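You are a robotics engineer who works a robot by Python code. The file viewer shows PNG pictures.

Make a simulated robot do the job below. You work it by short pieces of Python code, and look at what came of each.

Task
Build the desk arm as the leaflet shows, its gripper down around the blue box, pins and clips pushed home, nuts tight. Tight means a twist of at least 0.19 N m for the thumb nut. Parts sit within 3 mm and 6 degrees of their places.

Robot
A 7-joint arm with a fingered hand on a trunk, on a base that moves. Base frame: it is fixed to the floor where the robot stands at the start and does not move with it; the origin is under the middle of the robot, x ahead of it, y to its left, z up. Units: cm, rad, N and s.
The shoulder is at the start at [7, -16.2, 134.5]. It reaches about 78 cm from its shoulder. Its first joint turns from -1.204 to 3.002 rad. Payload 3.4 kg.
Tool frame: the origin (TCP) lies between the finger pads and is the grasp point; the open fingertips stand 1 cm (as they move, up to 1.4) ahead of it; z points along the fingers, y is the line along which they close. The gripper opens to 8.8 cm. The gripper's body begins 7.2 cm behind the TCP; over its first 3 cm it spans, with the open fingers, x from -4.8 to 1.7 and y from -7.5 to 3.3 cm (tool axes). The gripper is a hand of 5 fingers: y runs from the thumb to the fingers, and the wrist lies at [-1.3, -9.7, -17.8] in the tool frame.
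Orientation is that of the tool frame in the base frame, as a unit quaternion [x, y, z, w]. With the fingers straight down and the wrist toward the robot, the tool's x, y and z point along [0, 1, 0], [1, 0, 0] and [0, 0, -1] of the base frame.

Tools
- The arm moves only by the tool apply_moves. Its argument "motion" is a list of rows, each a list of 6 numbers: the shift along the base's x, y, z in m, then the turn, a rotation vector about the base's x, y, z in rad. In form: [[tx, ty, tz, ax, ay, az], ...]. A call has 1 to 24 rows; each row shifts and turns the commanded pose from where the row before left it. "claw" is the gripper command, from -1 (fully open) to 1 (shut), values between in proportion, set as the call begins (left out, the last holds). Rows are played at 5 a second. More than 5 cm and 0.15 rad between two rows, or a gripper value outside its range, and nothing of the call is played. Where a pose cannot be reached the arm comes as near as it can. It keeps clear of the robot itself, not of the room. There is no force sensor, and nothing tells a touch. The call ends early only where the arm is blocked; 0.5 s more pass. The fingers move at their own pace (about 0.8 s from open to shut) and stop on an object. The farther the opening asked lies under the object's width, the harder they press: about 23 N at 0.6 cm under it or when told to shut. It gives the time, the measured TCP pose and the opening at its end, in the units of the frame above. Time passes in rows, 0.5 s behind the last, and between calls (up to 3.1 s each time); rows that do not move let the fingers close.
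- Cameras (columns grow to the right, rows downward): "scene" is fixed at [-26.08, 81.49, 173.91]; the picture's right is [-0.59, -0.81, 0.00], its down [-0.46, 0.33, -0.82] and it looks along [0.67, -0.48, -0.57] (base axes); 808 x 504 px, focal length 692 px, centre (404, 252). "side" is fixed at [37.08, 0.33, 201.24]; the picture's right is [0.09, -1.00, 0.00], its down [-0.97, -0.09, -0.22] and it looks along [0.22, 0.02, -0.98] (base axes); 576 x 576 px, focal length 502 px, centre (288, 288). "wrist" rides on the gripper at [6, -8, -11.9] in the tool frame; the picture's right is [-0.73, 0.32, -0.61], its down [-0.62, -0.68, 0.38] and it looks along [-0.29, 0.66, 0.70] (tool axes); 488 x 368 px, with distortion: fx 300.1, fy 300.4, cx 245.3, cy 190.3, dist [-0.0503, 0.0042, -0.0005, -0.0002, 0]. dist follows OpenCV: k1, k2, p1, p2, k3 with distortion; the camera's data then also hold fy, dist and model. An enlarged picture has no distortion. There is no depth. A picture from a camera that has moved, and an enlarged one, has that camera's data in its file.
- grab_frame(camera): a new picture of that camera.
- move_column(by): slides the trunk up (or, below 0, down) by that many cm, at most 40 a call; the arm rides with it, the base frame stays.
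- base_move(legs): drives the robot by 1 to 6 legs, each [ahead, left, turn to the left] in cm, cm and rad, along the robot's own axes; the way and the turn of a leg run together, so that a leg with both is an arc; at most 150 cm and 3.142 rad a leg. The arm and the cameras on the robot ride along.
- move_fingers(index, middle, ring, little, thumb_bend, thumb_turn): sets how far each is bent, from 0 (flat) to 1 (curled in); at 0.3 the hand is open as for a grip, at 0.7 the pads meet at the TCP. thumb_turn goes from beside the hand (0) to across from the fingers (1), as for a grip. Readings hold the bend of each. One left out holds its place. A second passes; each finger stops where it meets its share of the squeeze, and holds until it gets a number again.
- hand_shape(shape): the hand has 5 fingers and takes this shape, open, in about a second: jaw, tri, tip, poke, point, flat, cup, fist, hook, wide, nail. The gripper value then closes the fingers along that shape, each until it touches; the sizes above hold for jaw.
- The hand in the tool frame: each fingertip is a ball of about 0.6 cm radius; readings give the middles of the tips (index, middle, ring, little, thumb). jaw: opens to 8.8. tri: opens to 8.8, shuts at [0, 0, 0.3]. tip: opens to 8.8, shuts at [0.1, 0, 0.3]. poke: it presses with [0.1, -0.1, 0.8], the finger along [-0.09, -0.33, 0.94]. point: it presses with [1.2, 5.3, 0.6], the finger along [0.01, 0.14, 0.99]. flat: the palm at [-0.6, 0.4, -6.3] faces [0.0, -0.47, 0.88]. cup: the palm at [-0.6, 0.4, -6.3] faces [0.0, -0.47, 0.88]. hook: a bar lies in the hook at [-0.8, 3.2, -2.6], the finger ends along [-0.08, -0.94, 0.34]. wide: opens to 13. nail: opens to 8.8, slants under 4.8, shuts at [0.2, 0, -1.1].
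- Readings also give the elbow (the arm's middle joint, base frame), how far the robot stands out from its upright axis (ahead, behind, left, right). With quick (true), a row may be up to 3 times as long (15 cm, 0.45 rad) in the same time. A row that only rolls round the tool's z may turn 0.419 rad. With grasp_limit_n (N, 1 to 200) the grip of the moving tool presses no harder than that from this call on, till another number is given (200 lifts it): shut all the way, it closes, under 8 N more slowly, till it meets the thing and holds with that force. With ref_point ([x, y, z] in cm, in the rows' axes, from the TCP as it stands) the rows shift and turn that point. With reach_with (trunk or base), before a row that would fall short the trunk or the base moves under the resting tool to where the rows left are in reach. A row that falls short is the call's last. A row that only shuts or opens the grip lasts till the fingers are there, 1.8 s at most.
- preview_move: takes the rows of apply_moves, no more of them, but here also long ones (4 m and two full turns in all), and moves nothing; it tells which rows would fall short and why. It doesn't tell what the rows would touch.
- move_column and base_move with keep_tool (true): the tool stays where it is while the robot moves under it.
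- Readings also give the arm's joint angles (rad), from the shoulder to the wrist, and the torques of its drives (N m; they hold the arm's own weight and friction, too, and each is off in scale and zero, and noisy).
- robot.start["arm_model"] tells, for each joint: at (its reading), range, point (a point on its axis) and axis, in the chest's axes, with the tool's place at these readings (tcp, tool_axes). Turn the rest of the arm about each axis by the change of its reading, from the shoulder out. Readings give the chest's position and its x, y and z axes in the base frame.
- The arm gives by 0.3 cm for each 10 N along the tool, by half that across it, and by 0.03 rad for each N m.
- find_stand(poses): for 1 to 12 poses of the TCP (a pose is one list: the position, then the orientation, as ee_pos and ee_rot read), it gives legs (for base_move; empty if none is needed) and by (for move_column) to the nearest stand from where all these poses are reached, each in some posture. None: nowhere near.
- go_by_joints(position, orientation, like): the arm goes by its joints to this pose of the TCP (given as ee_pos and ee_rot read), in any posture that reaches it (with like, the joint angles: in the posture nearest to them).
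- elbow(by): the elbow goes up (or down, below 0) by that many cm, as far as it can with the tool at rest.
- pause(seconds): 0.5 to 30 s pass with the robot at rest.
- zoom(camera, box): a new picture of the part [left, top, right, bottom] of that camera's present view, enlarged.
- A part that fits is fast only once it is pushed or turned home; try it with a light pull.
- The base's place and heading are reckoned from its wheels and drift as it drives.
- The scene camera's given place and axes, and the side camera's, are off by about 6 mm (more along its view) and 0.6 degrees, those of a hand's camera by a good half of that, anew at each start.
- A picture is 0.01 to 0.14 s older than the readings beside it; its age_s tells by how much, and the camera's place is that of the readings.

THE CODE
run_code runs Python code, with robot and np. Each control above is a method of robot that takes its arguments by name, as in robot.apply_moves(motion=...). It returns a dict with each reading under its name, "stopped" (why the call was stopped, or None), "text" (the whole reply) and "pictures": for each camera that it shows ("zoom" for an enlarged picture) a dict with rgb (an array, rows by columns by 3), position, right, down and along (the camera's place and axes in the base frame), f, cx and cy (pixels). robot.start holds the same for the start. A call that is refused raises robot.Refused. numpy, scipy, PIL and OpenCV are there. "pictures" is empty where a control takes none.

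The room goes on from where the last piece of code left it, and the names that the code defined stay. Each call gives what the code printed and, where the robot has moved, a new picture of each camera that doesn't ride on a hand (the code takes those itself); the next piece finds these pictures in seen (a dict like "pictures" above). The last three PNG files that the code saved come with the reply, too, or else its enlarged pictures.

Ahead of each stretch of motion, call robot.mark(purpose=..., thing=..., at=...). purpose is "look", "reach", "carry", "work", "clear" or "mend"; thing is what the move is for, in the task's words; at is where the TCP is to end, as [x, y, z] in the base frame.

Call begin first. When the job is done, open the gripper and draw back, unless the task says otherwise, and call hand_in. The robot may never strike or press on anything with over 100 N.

Request:
begin()

```text
The code runs in /workdir/runs/start0.
time: 0.0
ee_pos: [33.12, -38.37, 111.97]
ee_rot: [0.707, 0.707, 0.001, -0.001]
gripper_width: 8.8
shape: jaw
bend: [0.3, 0.3, 0.3, 0.3, 0.3, 0.97]
fingertips: [[0.46, 4.91, 0.19], [-0.9, 4.99, 0.27], [-2.36, 4.91, -0.02], [-3.57, 4.75, -1.6], [0.02, -5.06, 0.12]]
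joint angles: [1.056, 1.939, -1.401, 2.302, 1.1, -0.646, 0.637]
joint torques: [1.94, 6.78, 4.38, -0.24, -0.05, 0.56, 0.0]
elbow: [0.01, -45.54, 138.96]
trunk travel left (down, up): [-83.1, 10.9]
robot x, y, heading: [0.13, 0.17, -0.0]
stands out: [39.5, 26.1, 26.1, 52.5]
chest position: [-0.03, -0.35, 134.58]
chest axes: [[1.0, 0.0, 0.0004], [0.0, 1.0, 0.0024], [-0.0004, -0.0024, 1.0]]
at 0 s; pictures: scene, side
```

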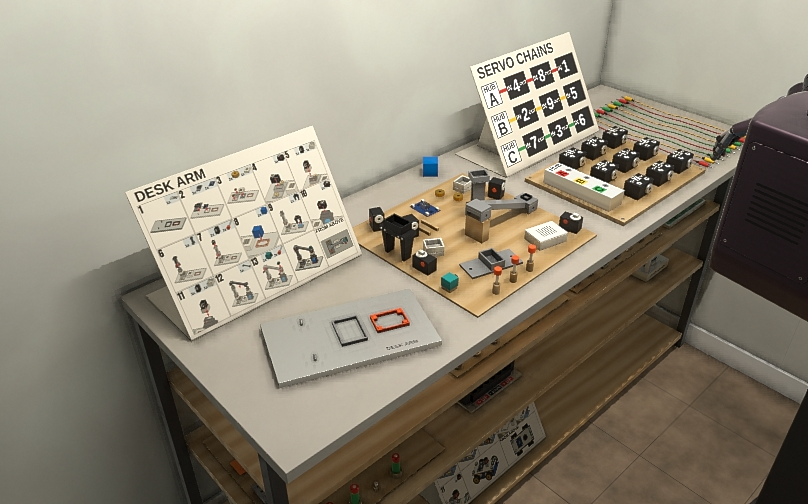

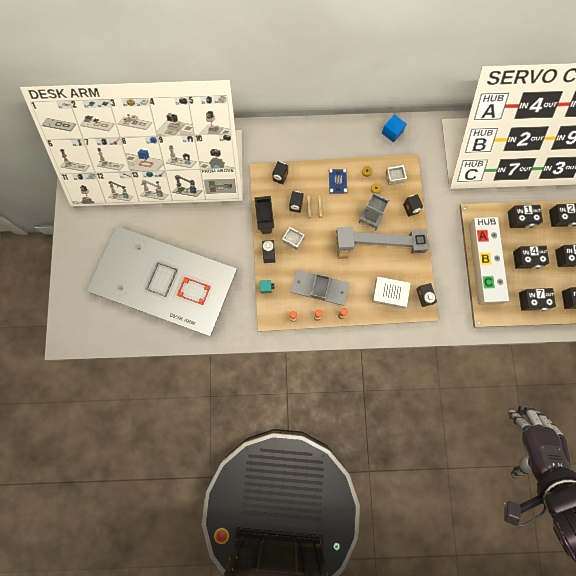

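```python
from PIL import Image
import os
print(robot.start.keys())
print(robot.start['arm_model'])
def sv(p,name):
    Image.fromarray(np.asarray(p['rgb']).astype('uint8')).save(name)
def zm(cam,box,name=None):
    r=robot.zoom(camera=cam,box=box)
    p=r['pictures']['zoom']
    if name: sv(p,name)
    return p
p=zm('side',[15,70,255,215],'a.png'); print(p['rgb'].shape,{k:v for k,v in p.items() if k!='rgb'})
p=zm('scene',[115,115,375,345],'b.png');print(p['rgb'].shape)
p=zm('side',[240,140,450,340],'c.png');print(p['rgb'].shape)
```

```text
dict_keys(['stopped', 'text', 'time', 'ee_pos', 'ee_rot', 'gripper_width', 'shape', 'bend', 'fingertips', 'joint angles', 'joint torques', 'elbow', 'trunk travel left (down, up)', 'robot x, y, heading', 'stands out', 'chest position', 'chest axes', 'pictures', 'arm_model'])
{'at': [1.05505, 1.93854, -1.4022, 2.30174, 1.09973, -0.6456, 0.63739], 'range': [[-1.15192, 2.96706], [-0.40143, 2.56563], [-2.56563, 2.56563], [0.03491, 2.51327], [-2.86234, 2.86234], [-1.41372, 1.41372], [-3.00197, 3.00197]], 'point': [[7.05, -9.19, 0.02], [7.05, -15.85, 0.04], [4.15, -24.49, 1.7], [-0.09, -45.67, 4.71], [8.16, -45.34, 1.59], [23.54, -38.98, -4.59], [26.84, -38.99, -8.99]], 'axis': [[0.0, -1.0, 0.0024], [-0.4934, -0.0021, -0.8698], [-0.3127, -0.9327, 0.1796], [0.3502, 0.0626, 0.9346], [0.8661, 0.3582, -0.3486], [0.4767, -0.8017, 0.3606], [0.6014, -0.0018, -0.799]], 'slides': [False, False, False, False, False, False, False], 'tcp': [33.21, -37.76, -22.39], 'tool_axes': [[-0.0014, 1.0, -0.0033], [1.0, 0.0014, -0.0006], [-0.0006, -0.0033, -1.0]]}
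(576, 576, 3) {'position': array([ 37.08,   0.33, 201.24]), 'right': array([ 0.0894, -0.996 ,  0.    ]), 'down': array([-0.9724, -0.0873, -0.2164]), 'along': array([ 0.2155,  0.0194, -0.9763]), 'f': 1204.2, 'cx': 655.2, 'cy': 637.2, 'age_s': 0.044}
(504, 808, 3)
(576, 576, 3)
at 0 s; pictures: a.png, b.png, c.png
```

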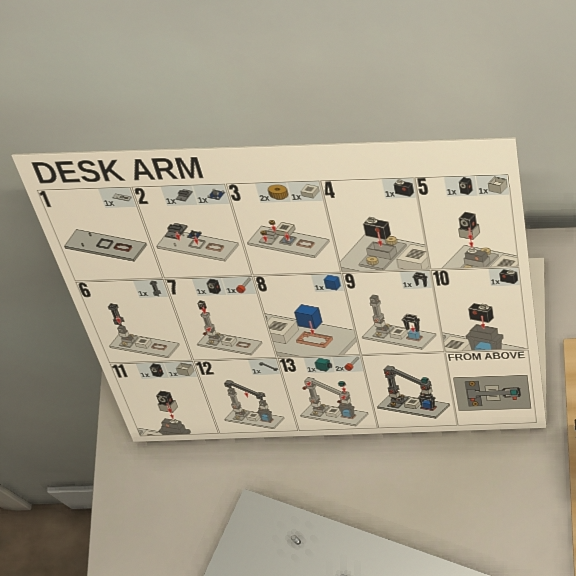

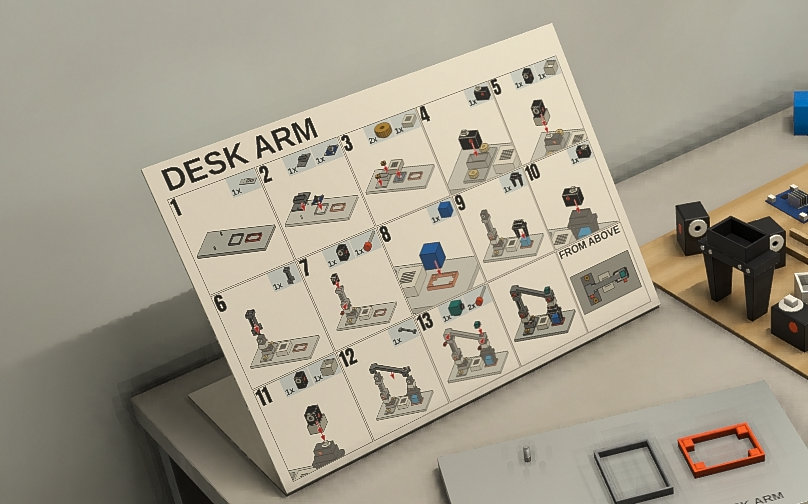

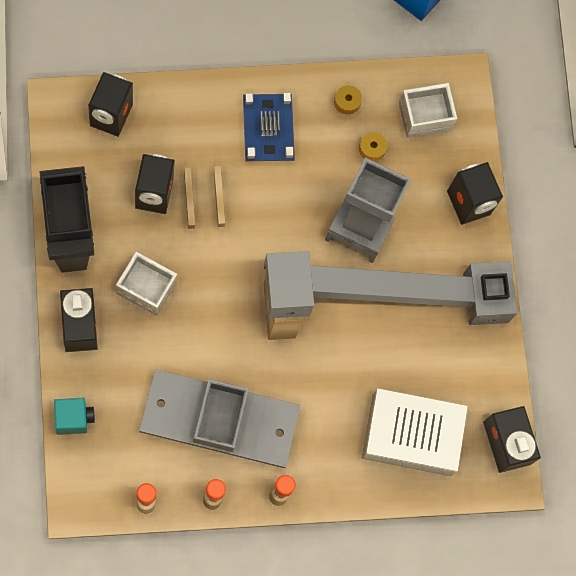

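```python
import cv2
def zraw(cam,box):
    return robot.zoom(camera=cam,box=box)['pictures']['zoom']
# scene panel centres (orig px)
sc=lambda x,y:(115+ (x-0)*0, 0)
p=zm('scene',[115,115,375,345]); print(p['f'],p['cx'],p['cy'])
s=p['f']/692
def back(x,y): return ((x-p['cx'])/s+404,(y-p['cy'])/s+252)
cs=[(222,228),(312,200),(395,172),(468,145),(538,115),(272,325),(355,295),(435,260),(505,228),(572,195),(312,425),(392,385),(470,352),(540,315),(608,278)]
cs=[back(*c) for c in cs]; print(cs)
ims=[]
for c in cs:
    q=zraw('scene',[c[0]-45,c[1]-30,c[0]+45,c[1]+30])
    ims.append(q['rgb'][:,150:660])
print(ims[0].shape)
for k in range(3):
    row=ims[k*5:k*5+5]+[np.zeros_like(ims[0])]
    Image.fromarray(np.vstack([np.hstack(row[:3]),np.hstack(row[3:])]).astype('uint8')).save(f's{k}.png')
```

```text
1517.2 752.4 300.2
[(162.08278407592937, 219.06933825467968), (203.1320854205115, 206.2984445030319), (240.98866332718165, 193.52755075138413), (274.2842077511205, 181.2127603480095), (306.2114421302399, 167.52965989981544), (184.8879514895861, 263.31136303717375), (222.74452939625627, 249.6282625889797), (259.23279725810704, 233.66464539941998), (291.1600316372265, 219.06933825467968), (321.7189559715265, 204.01792776166624), (203.1320854205115, 308.9216978644872), (239.62035328236226, 290.6775639335618), (275.19641444766677, 275.62615344054836), (307.12364882678617, 258.7503295544424), (338.13867650935936, 241.8745056683364)]
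(504, 510, 3)
at 0 s; pictures: s0.png, s1.png, s2.png
```

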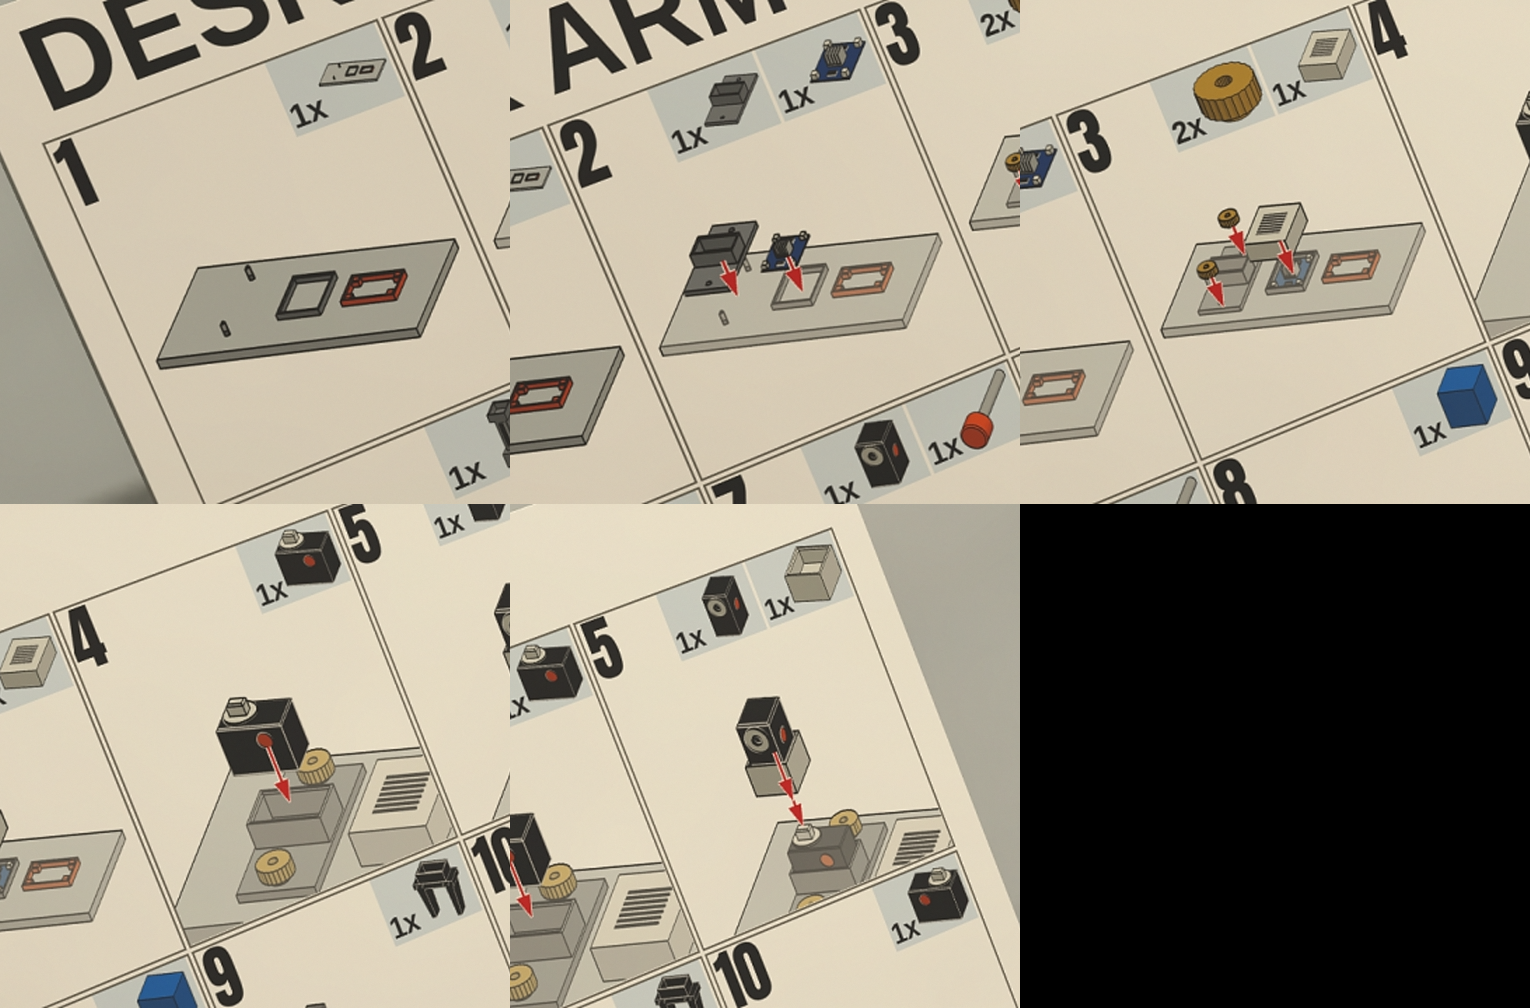

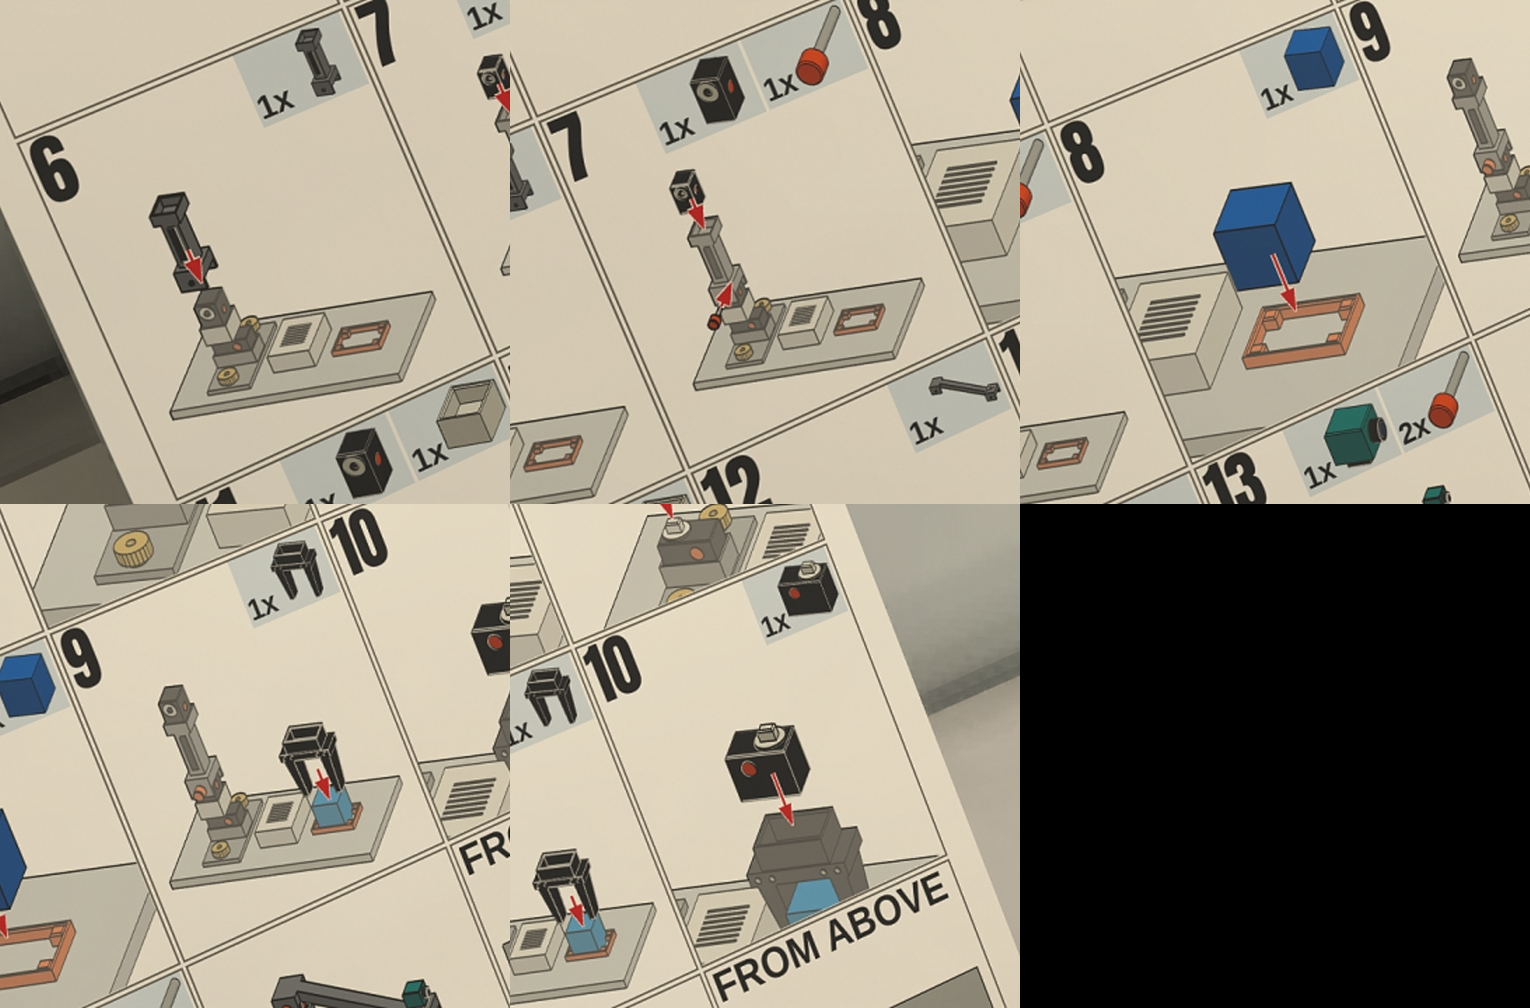

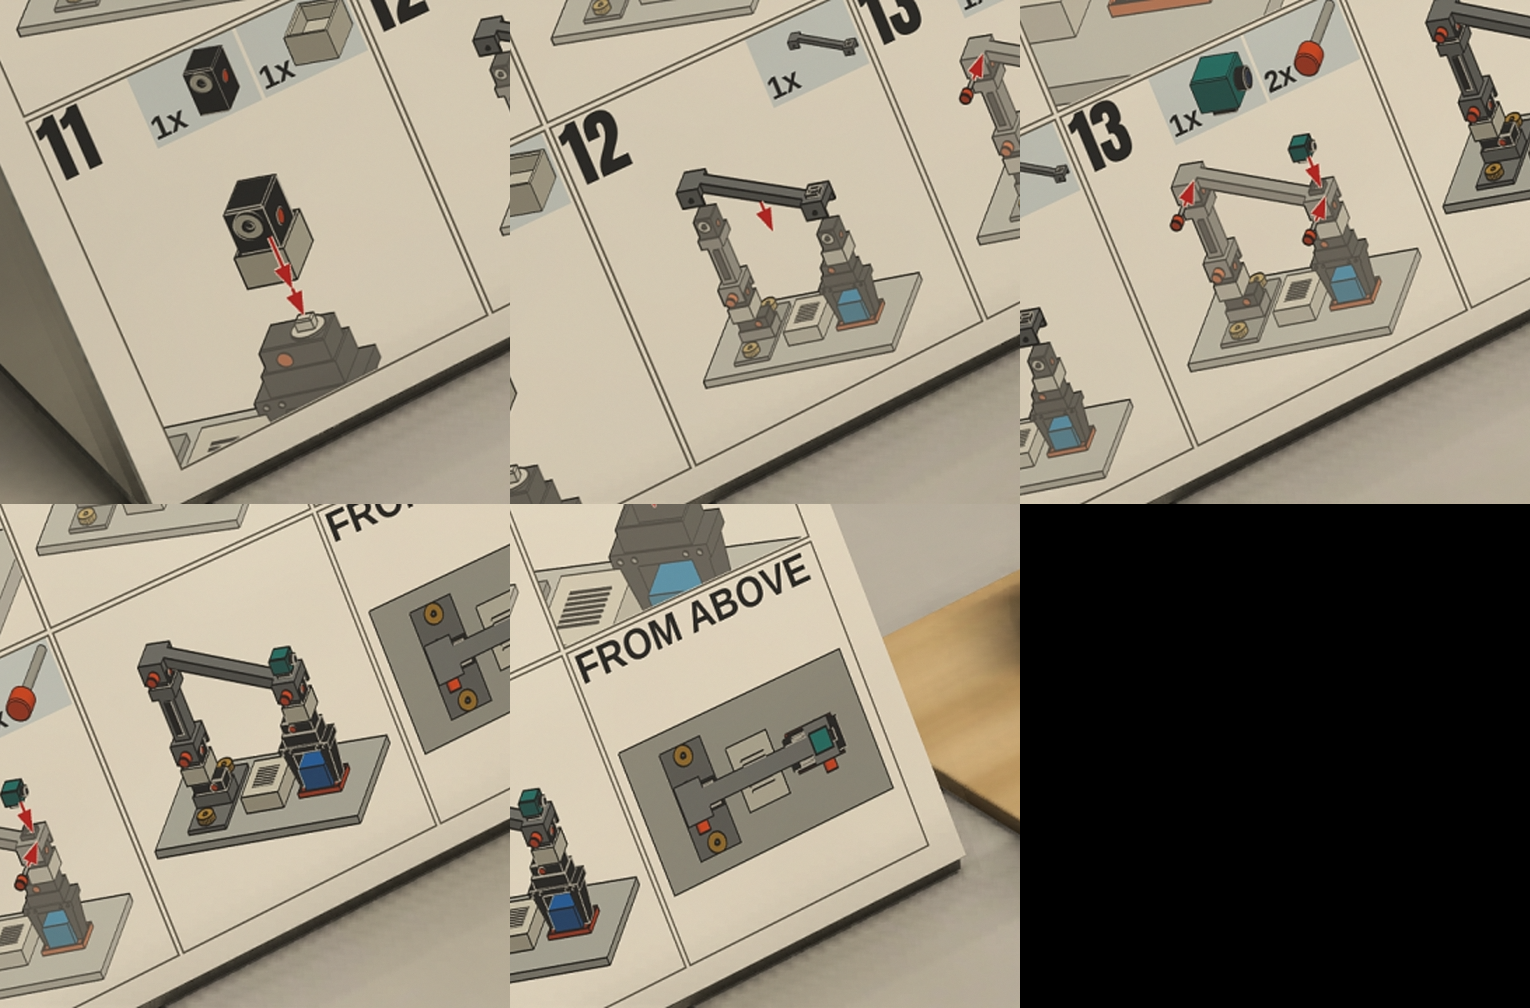

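```python
zm('scene',[350,185,490,275],'a.png')
zm('scene',[400,150,540,240],'b.png')
zm('scene',[430,195,600,305],'c.png')
```

```text
at 0 s; pictures: a.png, b.png, c.png
```

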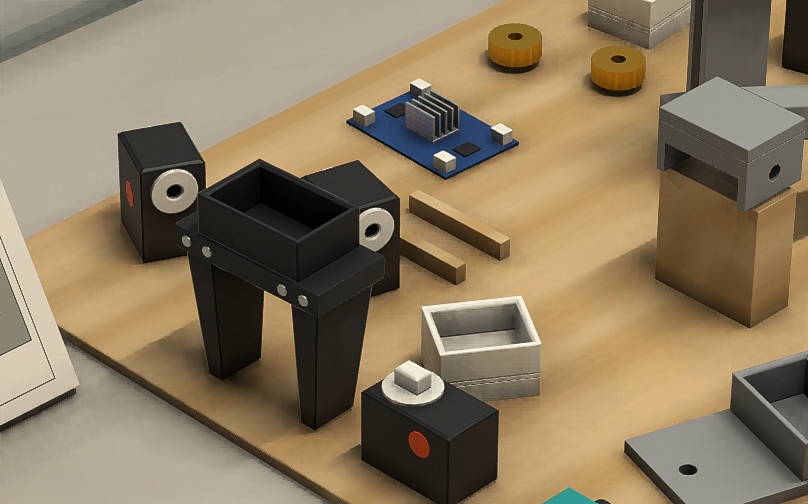

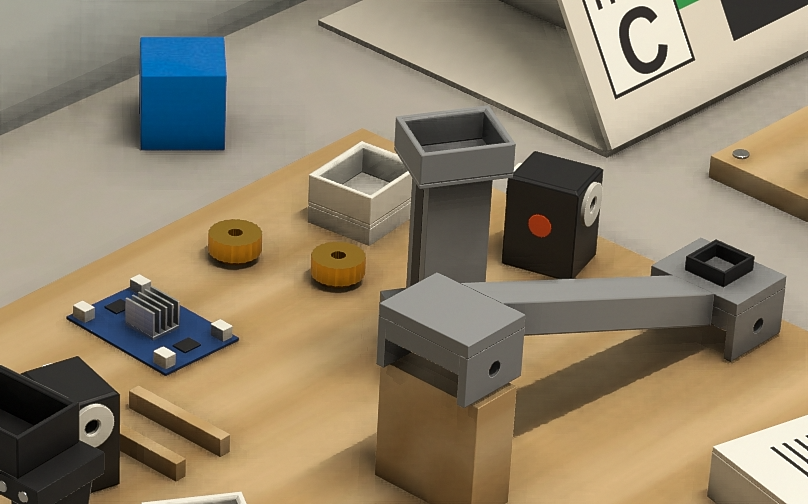

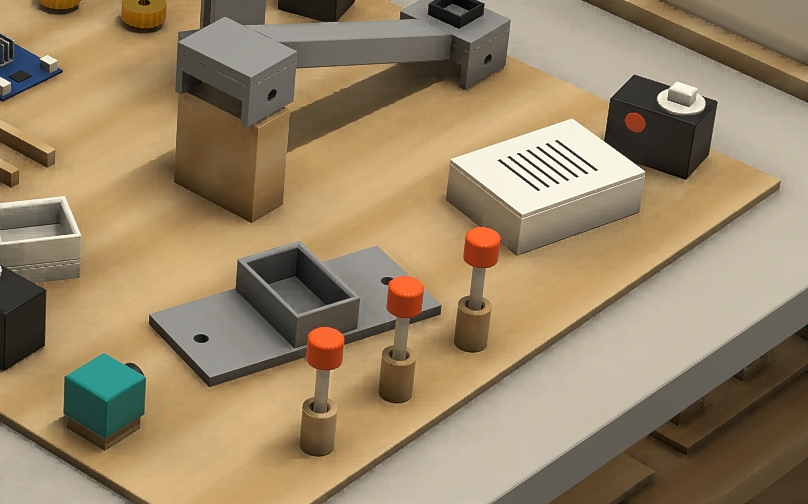

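```python
def grid(ims,n):
    while len(ims)%n: ims=ims+[np.zeros_like(ims[0])]
    return np.vstack([np.hstack(ims[i:i+n]) for i in range(0,len(ims),n)])
def svr(a,name): Image.fromarray(np.asarray(a).astype('uint8')).save(name)
ims=[zraw('side',b)['rgb'] for b in [[245,150,341,246],[335,140,431,236],[245,235,341,331],[345,225,441,321]]]
svr(grid(ims,2),'a.png')
ims=[zraw('side',b)['rgb'] for b in [[85,205,245,365],[130,235,226,331]]]
svr(grid(ims,2),'b.png')
ims=[zraw('scene',b)['rgb'] for b in [[255,275,450,397],[290,295,425,379]]]
svr(grid(ims,1),'c.png')
```

```text
at 0 s; pictures: a.png, b.png, c.png
```

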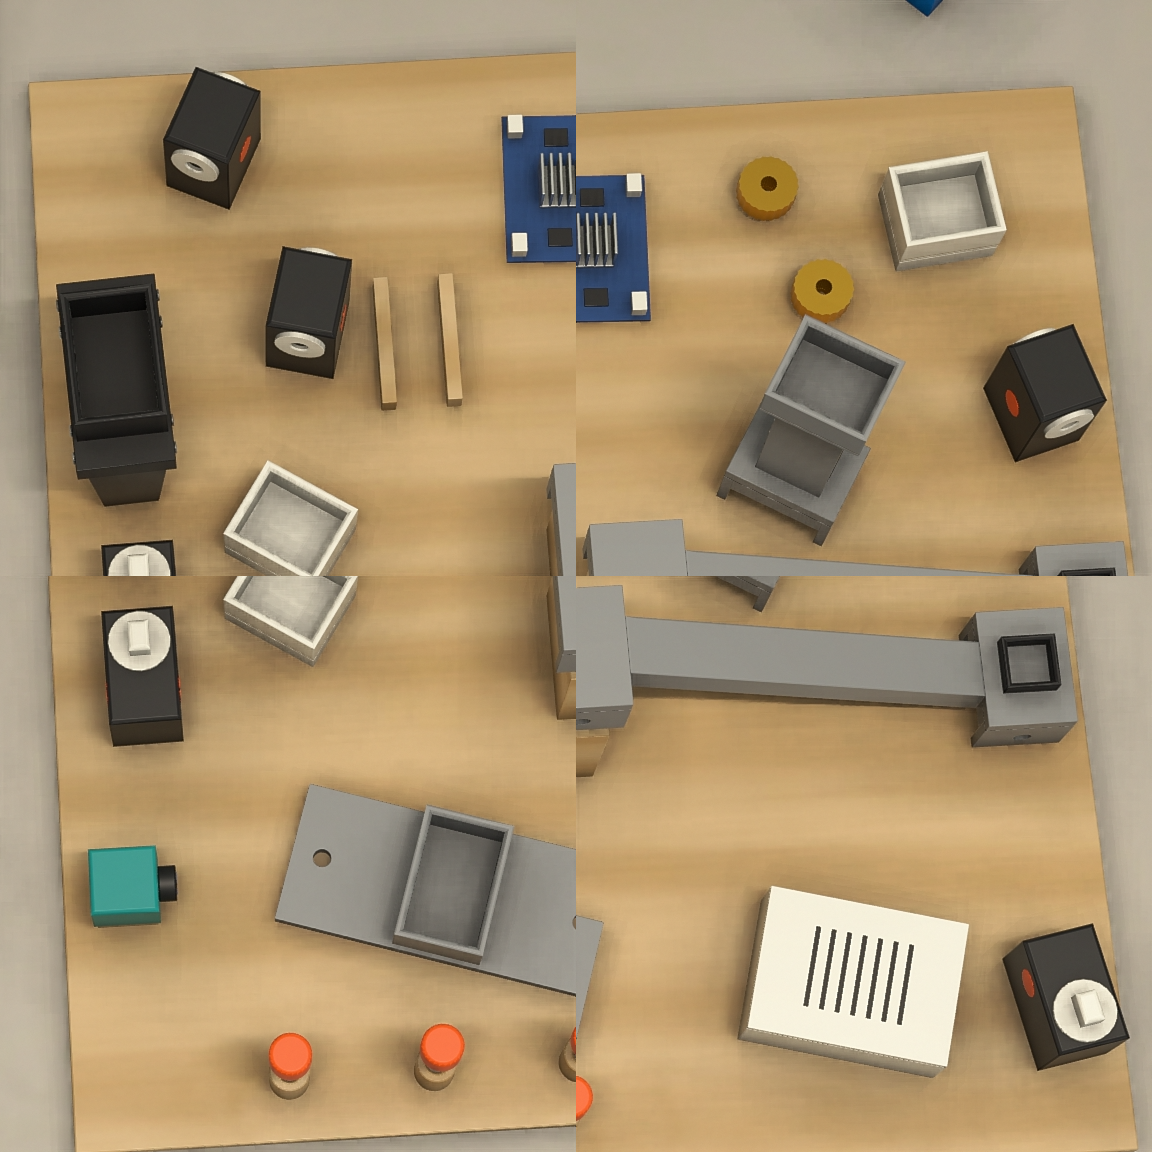

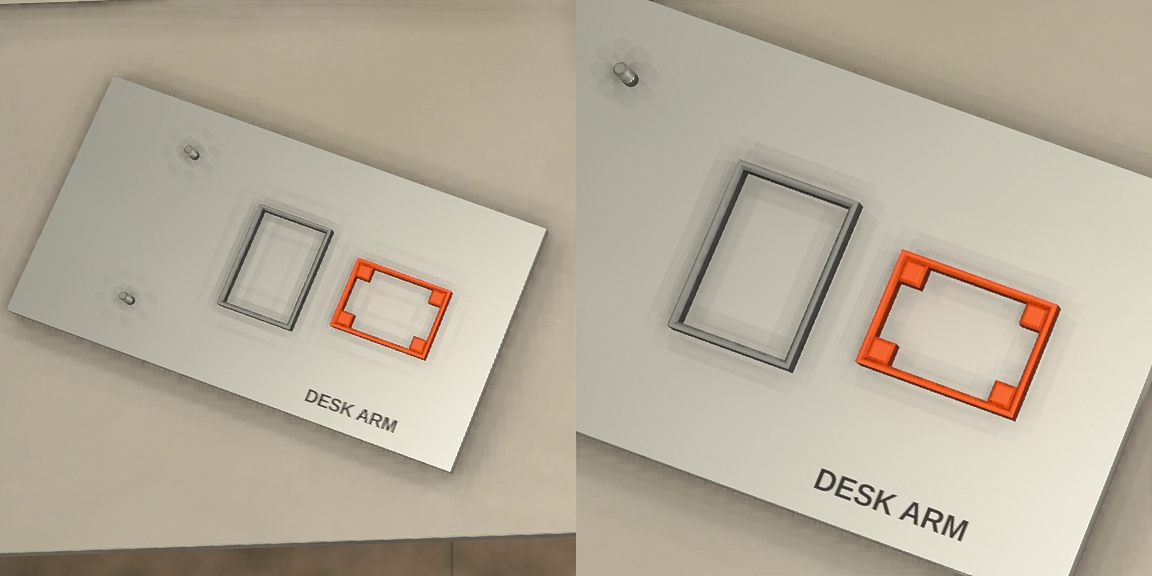

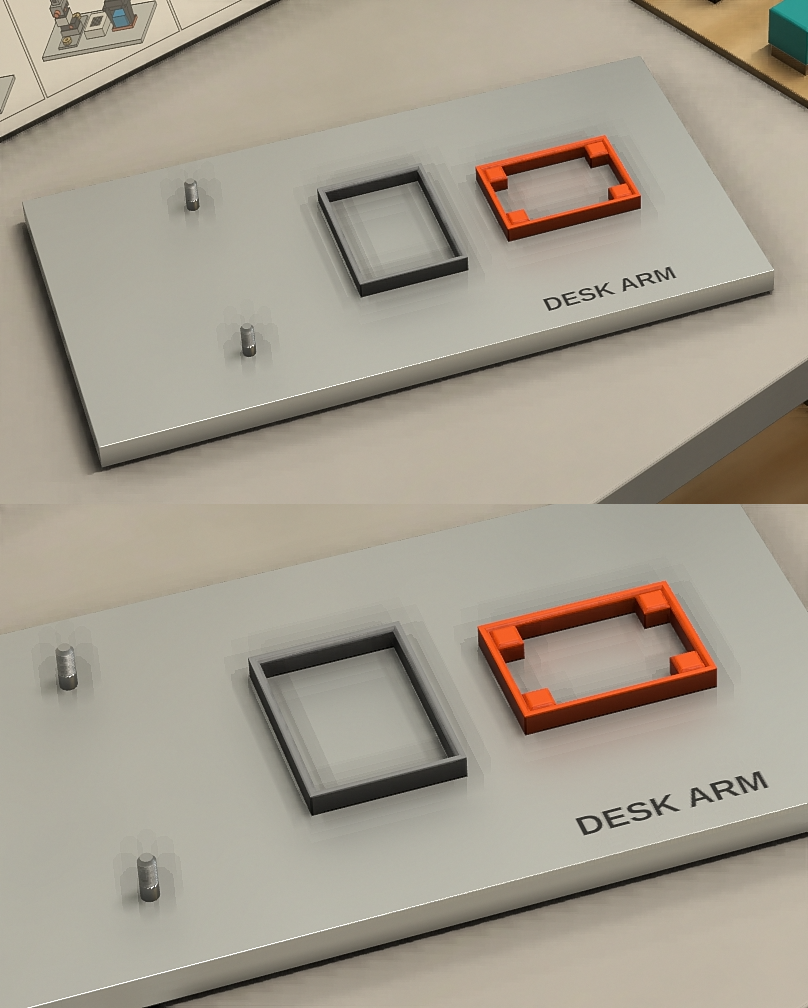

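```python
def mosaic(cam,box,Z=6):
    W,H,f0,cx0,cy0={'scene':(808,504,692,404,252),'side':(576,576,502,288,288)}[cam]
    p0=robot.start['pictures'][cam]; f0,cx0,cy0=p0['f'],p0['cx'],p0['cy']
    out=np.zeros((int((box[3]-box[1])*Z),int((box[2]-box[0])*Z),3),np.uint8)
    w,h=W/Z,H/Z
    xs=np.arange(box[0],box[2],w*0.9); ys=np.arange(box[1],box[3],h*0.9)
    for x in xs:
        for y in ys:
            x0=min(x,W-w);y0=min(y,H-h)
            q=zraw(cam,[x0,y0,x0+w,y0+h])
            s=q['f']/f0
            # out pixel = (orig-box0)*Z ; orig=(u-cx)/s+cx0
            M=np.array([[Z/s,0,(cx0-q['cx']/s-box[0])*Z],[0,Z/s,(cy0-q['cy']/s-box[1])*Z]])
            im=cv2.warpAffine(q['rgb'],M,(out.shape[1],out.shape[0]),flags=cv2.INTER_CUBIC)
            m=cv2.warpAffine(np.ones(q['rgb'].shape[:2],np.uint8),M,(out.shape[1],out.shape[0]),flags=cv2.INTER_NEAREST)
            m=cv2.erode(m,np.ones((5,5),np.uint8))
            out[m>0]=im[m>0]
    return out
print({c:{k:v for k,v in robot.start['pictures'][c].items() if k!='rgb'} for c in robot.start['pictures']})
L1=mosaic('scene',[115,115,375,345])
L2=mosaic('side',[15,70,255,215])
svr(L1,'a.png');svr(L2,'b.png')
```

```text
{'scene': {'position': array([-26.08,  81.49, 173.91]), 'right': array([-0.5887, -0.8083,  0.    ]), 'down': array([-0.4586,  0.334 , -0.8235]), 'along': array([ 0.6657, -0.4848, -0.5673]), 'f': 692.4, 'cx': 404.0, 'cy': 252.0, 'age_s': 0.048}, 'wrist': {'position': array([ 25.22, -32.41, 123.93]), 'right': array([ 0.3248, -0.7262,  0.6059]), 'down': array([-0.6798, -0.6246, -0.3843]), 'along': array([ 0.6575, -0.2871, -0.6965]), 'f': 300.1, 'cx': 245.3, 'cy': 190.3, 'fy': 300.4, 'dist': array([-0.0503,  0.0042, -0.0005, -0.0002,  0.    ]), 'model': 'radial', 'age_s': 0.018}, 'side': {'position': array([ 37.08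,   0.33, 201.24]), 'right': array([ 0.0894, -0.996 ,  0.    ]), 'down': array([-0.9724, -0.0873, -0.2164]), 'along': array([ 0.2155,  0.0194, -0.9763]), 'f': 501.7, 'cx': 288.0, 'cy': 288.0, 'age_s': 0.044}}
at 0 s; pictures: a.png, b.png
```

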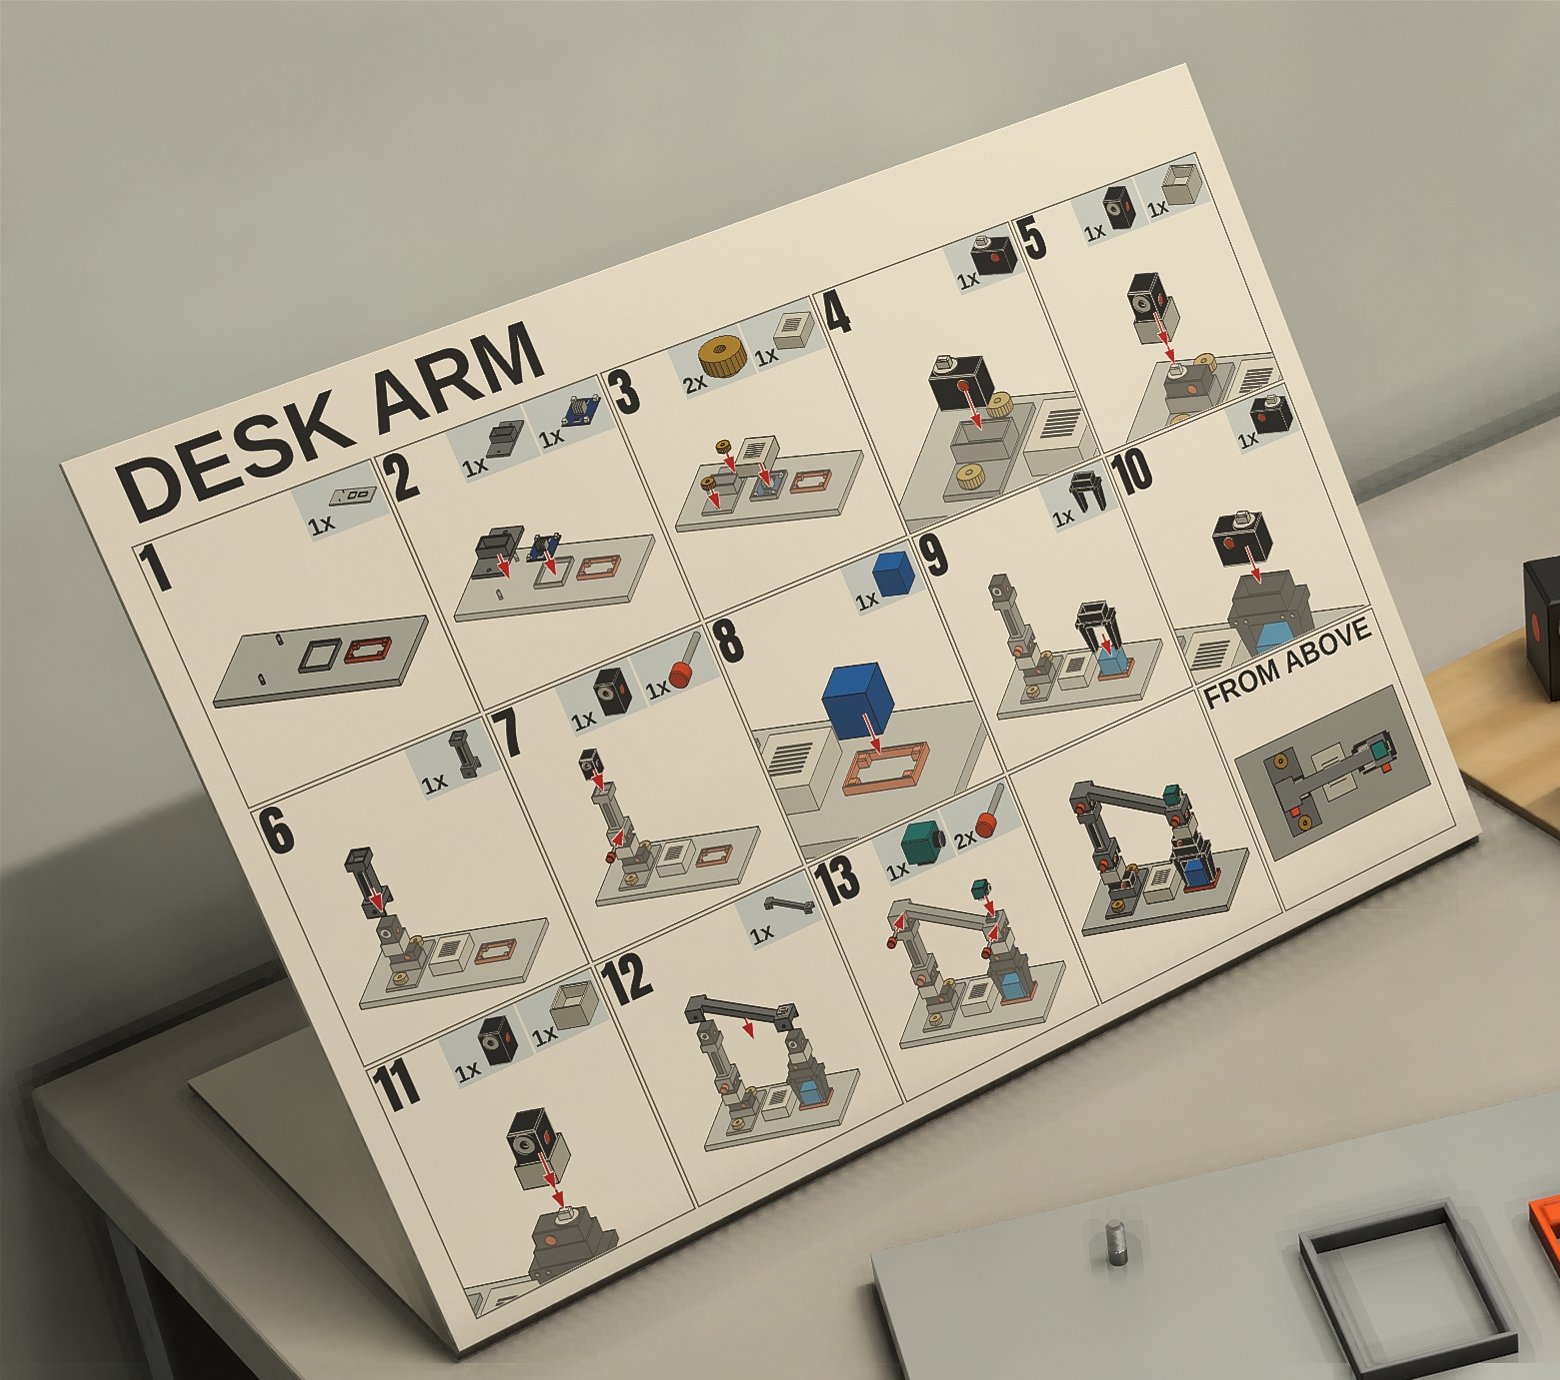

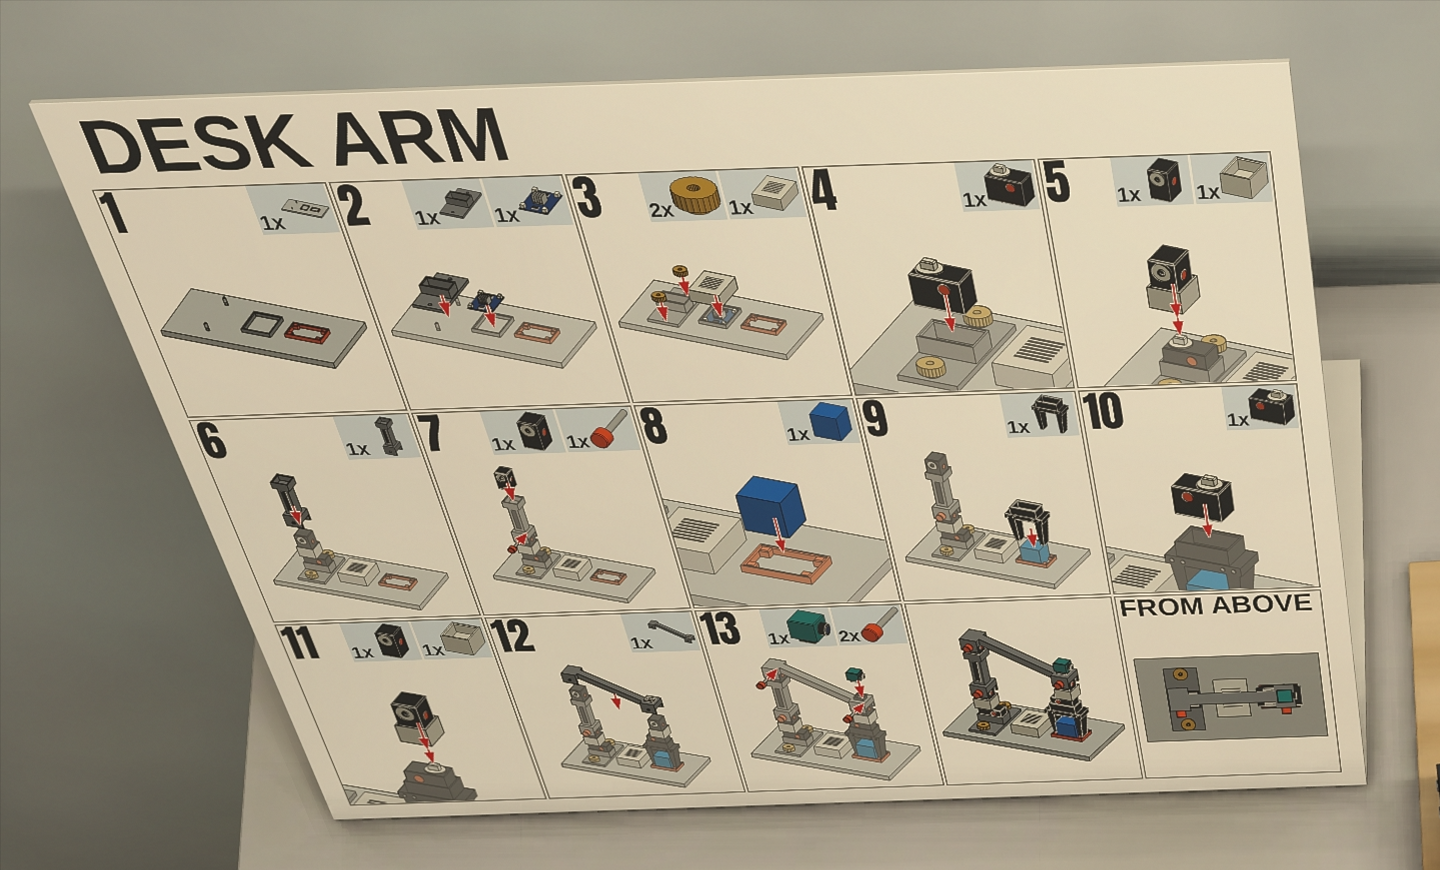

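```python
from scipy.spatial.transform import Rotation as Rot
from scipy.optimize import least_squares
np.set_printoptions(precision=3,suppress=True,linewidth=150)
CAM={c:{k:v for k,v in robot.start['pictures'][c].items() if k!='rgb'} for c in ['scene','side']}
def ray(p,u,v):
    if 'dist' in p and p.get('dist') is not None:
        K=np.array([[p['f'],0,p['cx']],[0,p.get('fy',p['f']),p['cy']],[0,0,1]])
        x,y=cv2.undistortPoints(np.array([[[u,v]]],float),K,np.array(p['dist'],float))[0,0]
    else:
        x,y=(u-p['cx'])/p['f'],(v-p['cy'])/p['f']
    d=np.array(p['along'])+x*np.array(p['right'])+y*np.array(p['down'])
    return np.array(p['position'],float),d/np.linalg.norm(d)
def proj(p,X):
    X=np.asarray(X,float); d=X-np.array(p['position'])
    z=d@np.array(p['along']); x=d@np.array(p['right'])/z; y=d@np.array(p['down'])/z
    if 'dist' in p and p.get('dist') is not None:
        k1,k2,p1,p2,k3=p['dist']; r2=x*x+y*y; s=1+k1*r2+k2*r2*r2+k3*r2**3
        x,y=x*s+2*p1*x*y+p2*(r2+2*x*x), y*s+p1*(r2+2*y*y)+2*p2*x*y
    return np.stack([p['cx']+p['f']*x,p['cy']+p.get('fy',p['f'])*y],-1)
def tri(*rays):
    A=np.zeros((3,3));b=np.zeros(3)
    for o,d in rays:
        M=np.eye(3)-np.outer(d,d);A+=M;b+=M@o
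    X=np.linalg.solve(A,b)
    return X,[np.linalg.norm(np.cross(X-o,d)) for o,d in rays]
def onz(p,u,v,z):
    o,d=ray(p,u,v); return o+d*(z-o[2])/d[2]
c1=np.array([(59,464),(1185,63),(1479,835),(458,1352)],float)
c2=np.array([(29,104),(1289,63),(1366,784),(335,819)],float)
P=[tri(ray(CAM['scene'],*(a/6+[115,115])),ray(CAM['side'],*(b/6+[15,70]))) for a,b in zip(c1,c2)]
for x in P: print(x)
w=np.linalg.norm(P[1][0]-P[0][0]);h=np.linalg.norm(P[3][0]-P[0][0]);print(w,h)
S=60
dst=np.array([(0,0),(w*S,0),(w*S,h*S),(0,h*S)],np.float32)
R1=cv2.warpPerspective(L1,cv2.getPerspectiveTransform(c1.astype(np.float32),dst),(int(w*S),int(h*S)),flags=cv2.INTER_CUBIC)
R2=cv2.warpPerspective(L2,cv2.getPerspectiveTransform(c2.astype(np.float32),dst),(int(w*S),int(h*S)),flags=cv2.INTER_CUBIC)
print(R1.shape)
RR=((R1.astype(float)+R2)/2).astype(np.uint8)
H_,W_=R1.shape[:2]
svr(R1[int(H_*.1):int(H_*.72),:int(W_*.6)],'a.png');svr(R1[int(H_*.1):int(H_*.72),int(W_*.4):],'b.png');svr(R1[int(H_*.66):,int(W_*.2):],'c.png')
```

```text
(array([ 92.198,  58.37 , 112.222]), [np.float64(0.6468169182420447), np.float64(0.6468169182420607)])
(array([ 97.095,  16.868, 112.5  ]), [np.float64(0.7989565880841331), np.float64(0.7989565880841307)])
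(array([82.535, 15.031, 86.286]), [np.float64(0.818308483520021), np.float64(0.8183084835200075)])
(array([77.461, 56.522, 86.251]), [np.float64(0.6711931076055302), np.float64(0.6711931076055194)])
41.79162305509328 29.917732615892778
(1795, 2507, 3)
at 0 s; pictures: a.png, b.png
```

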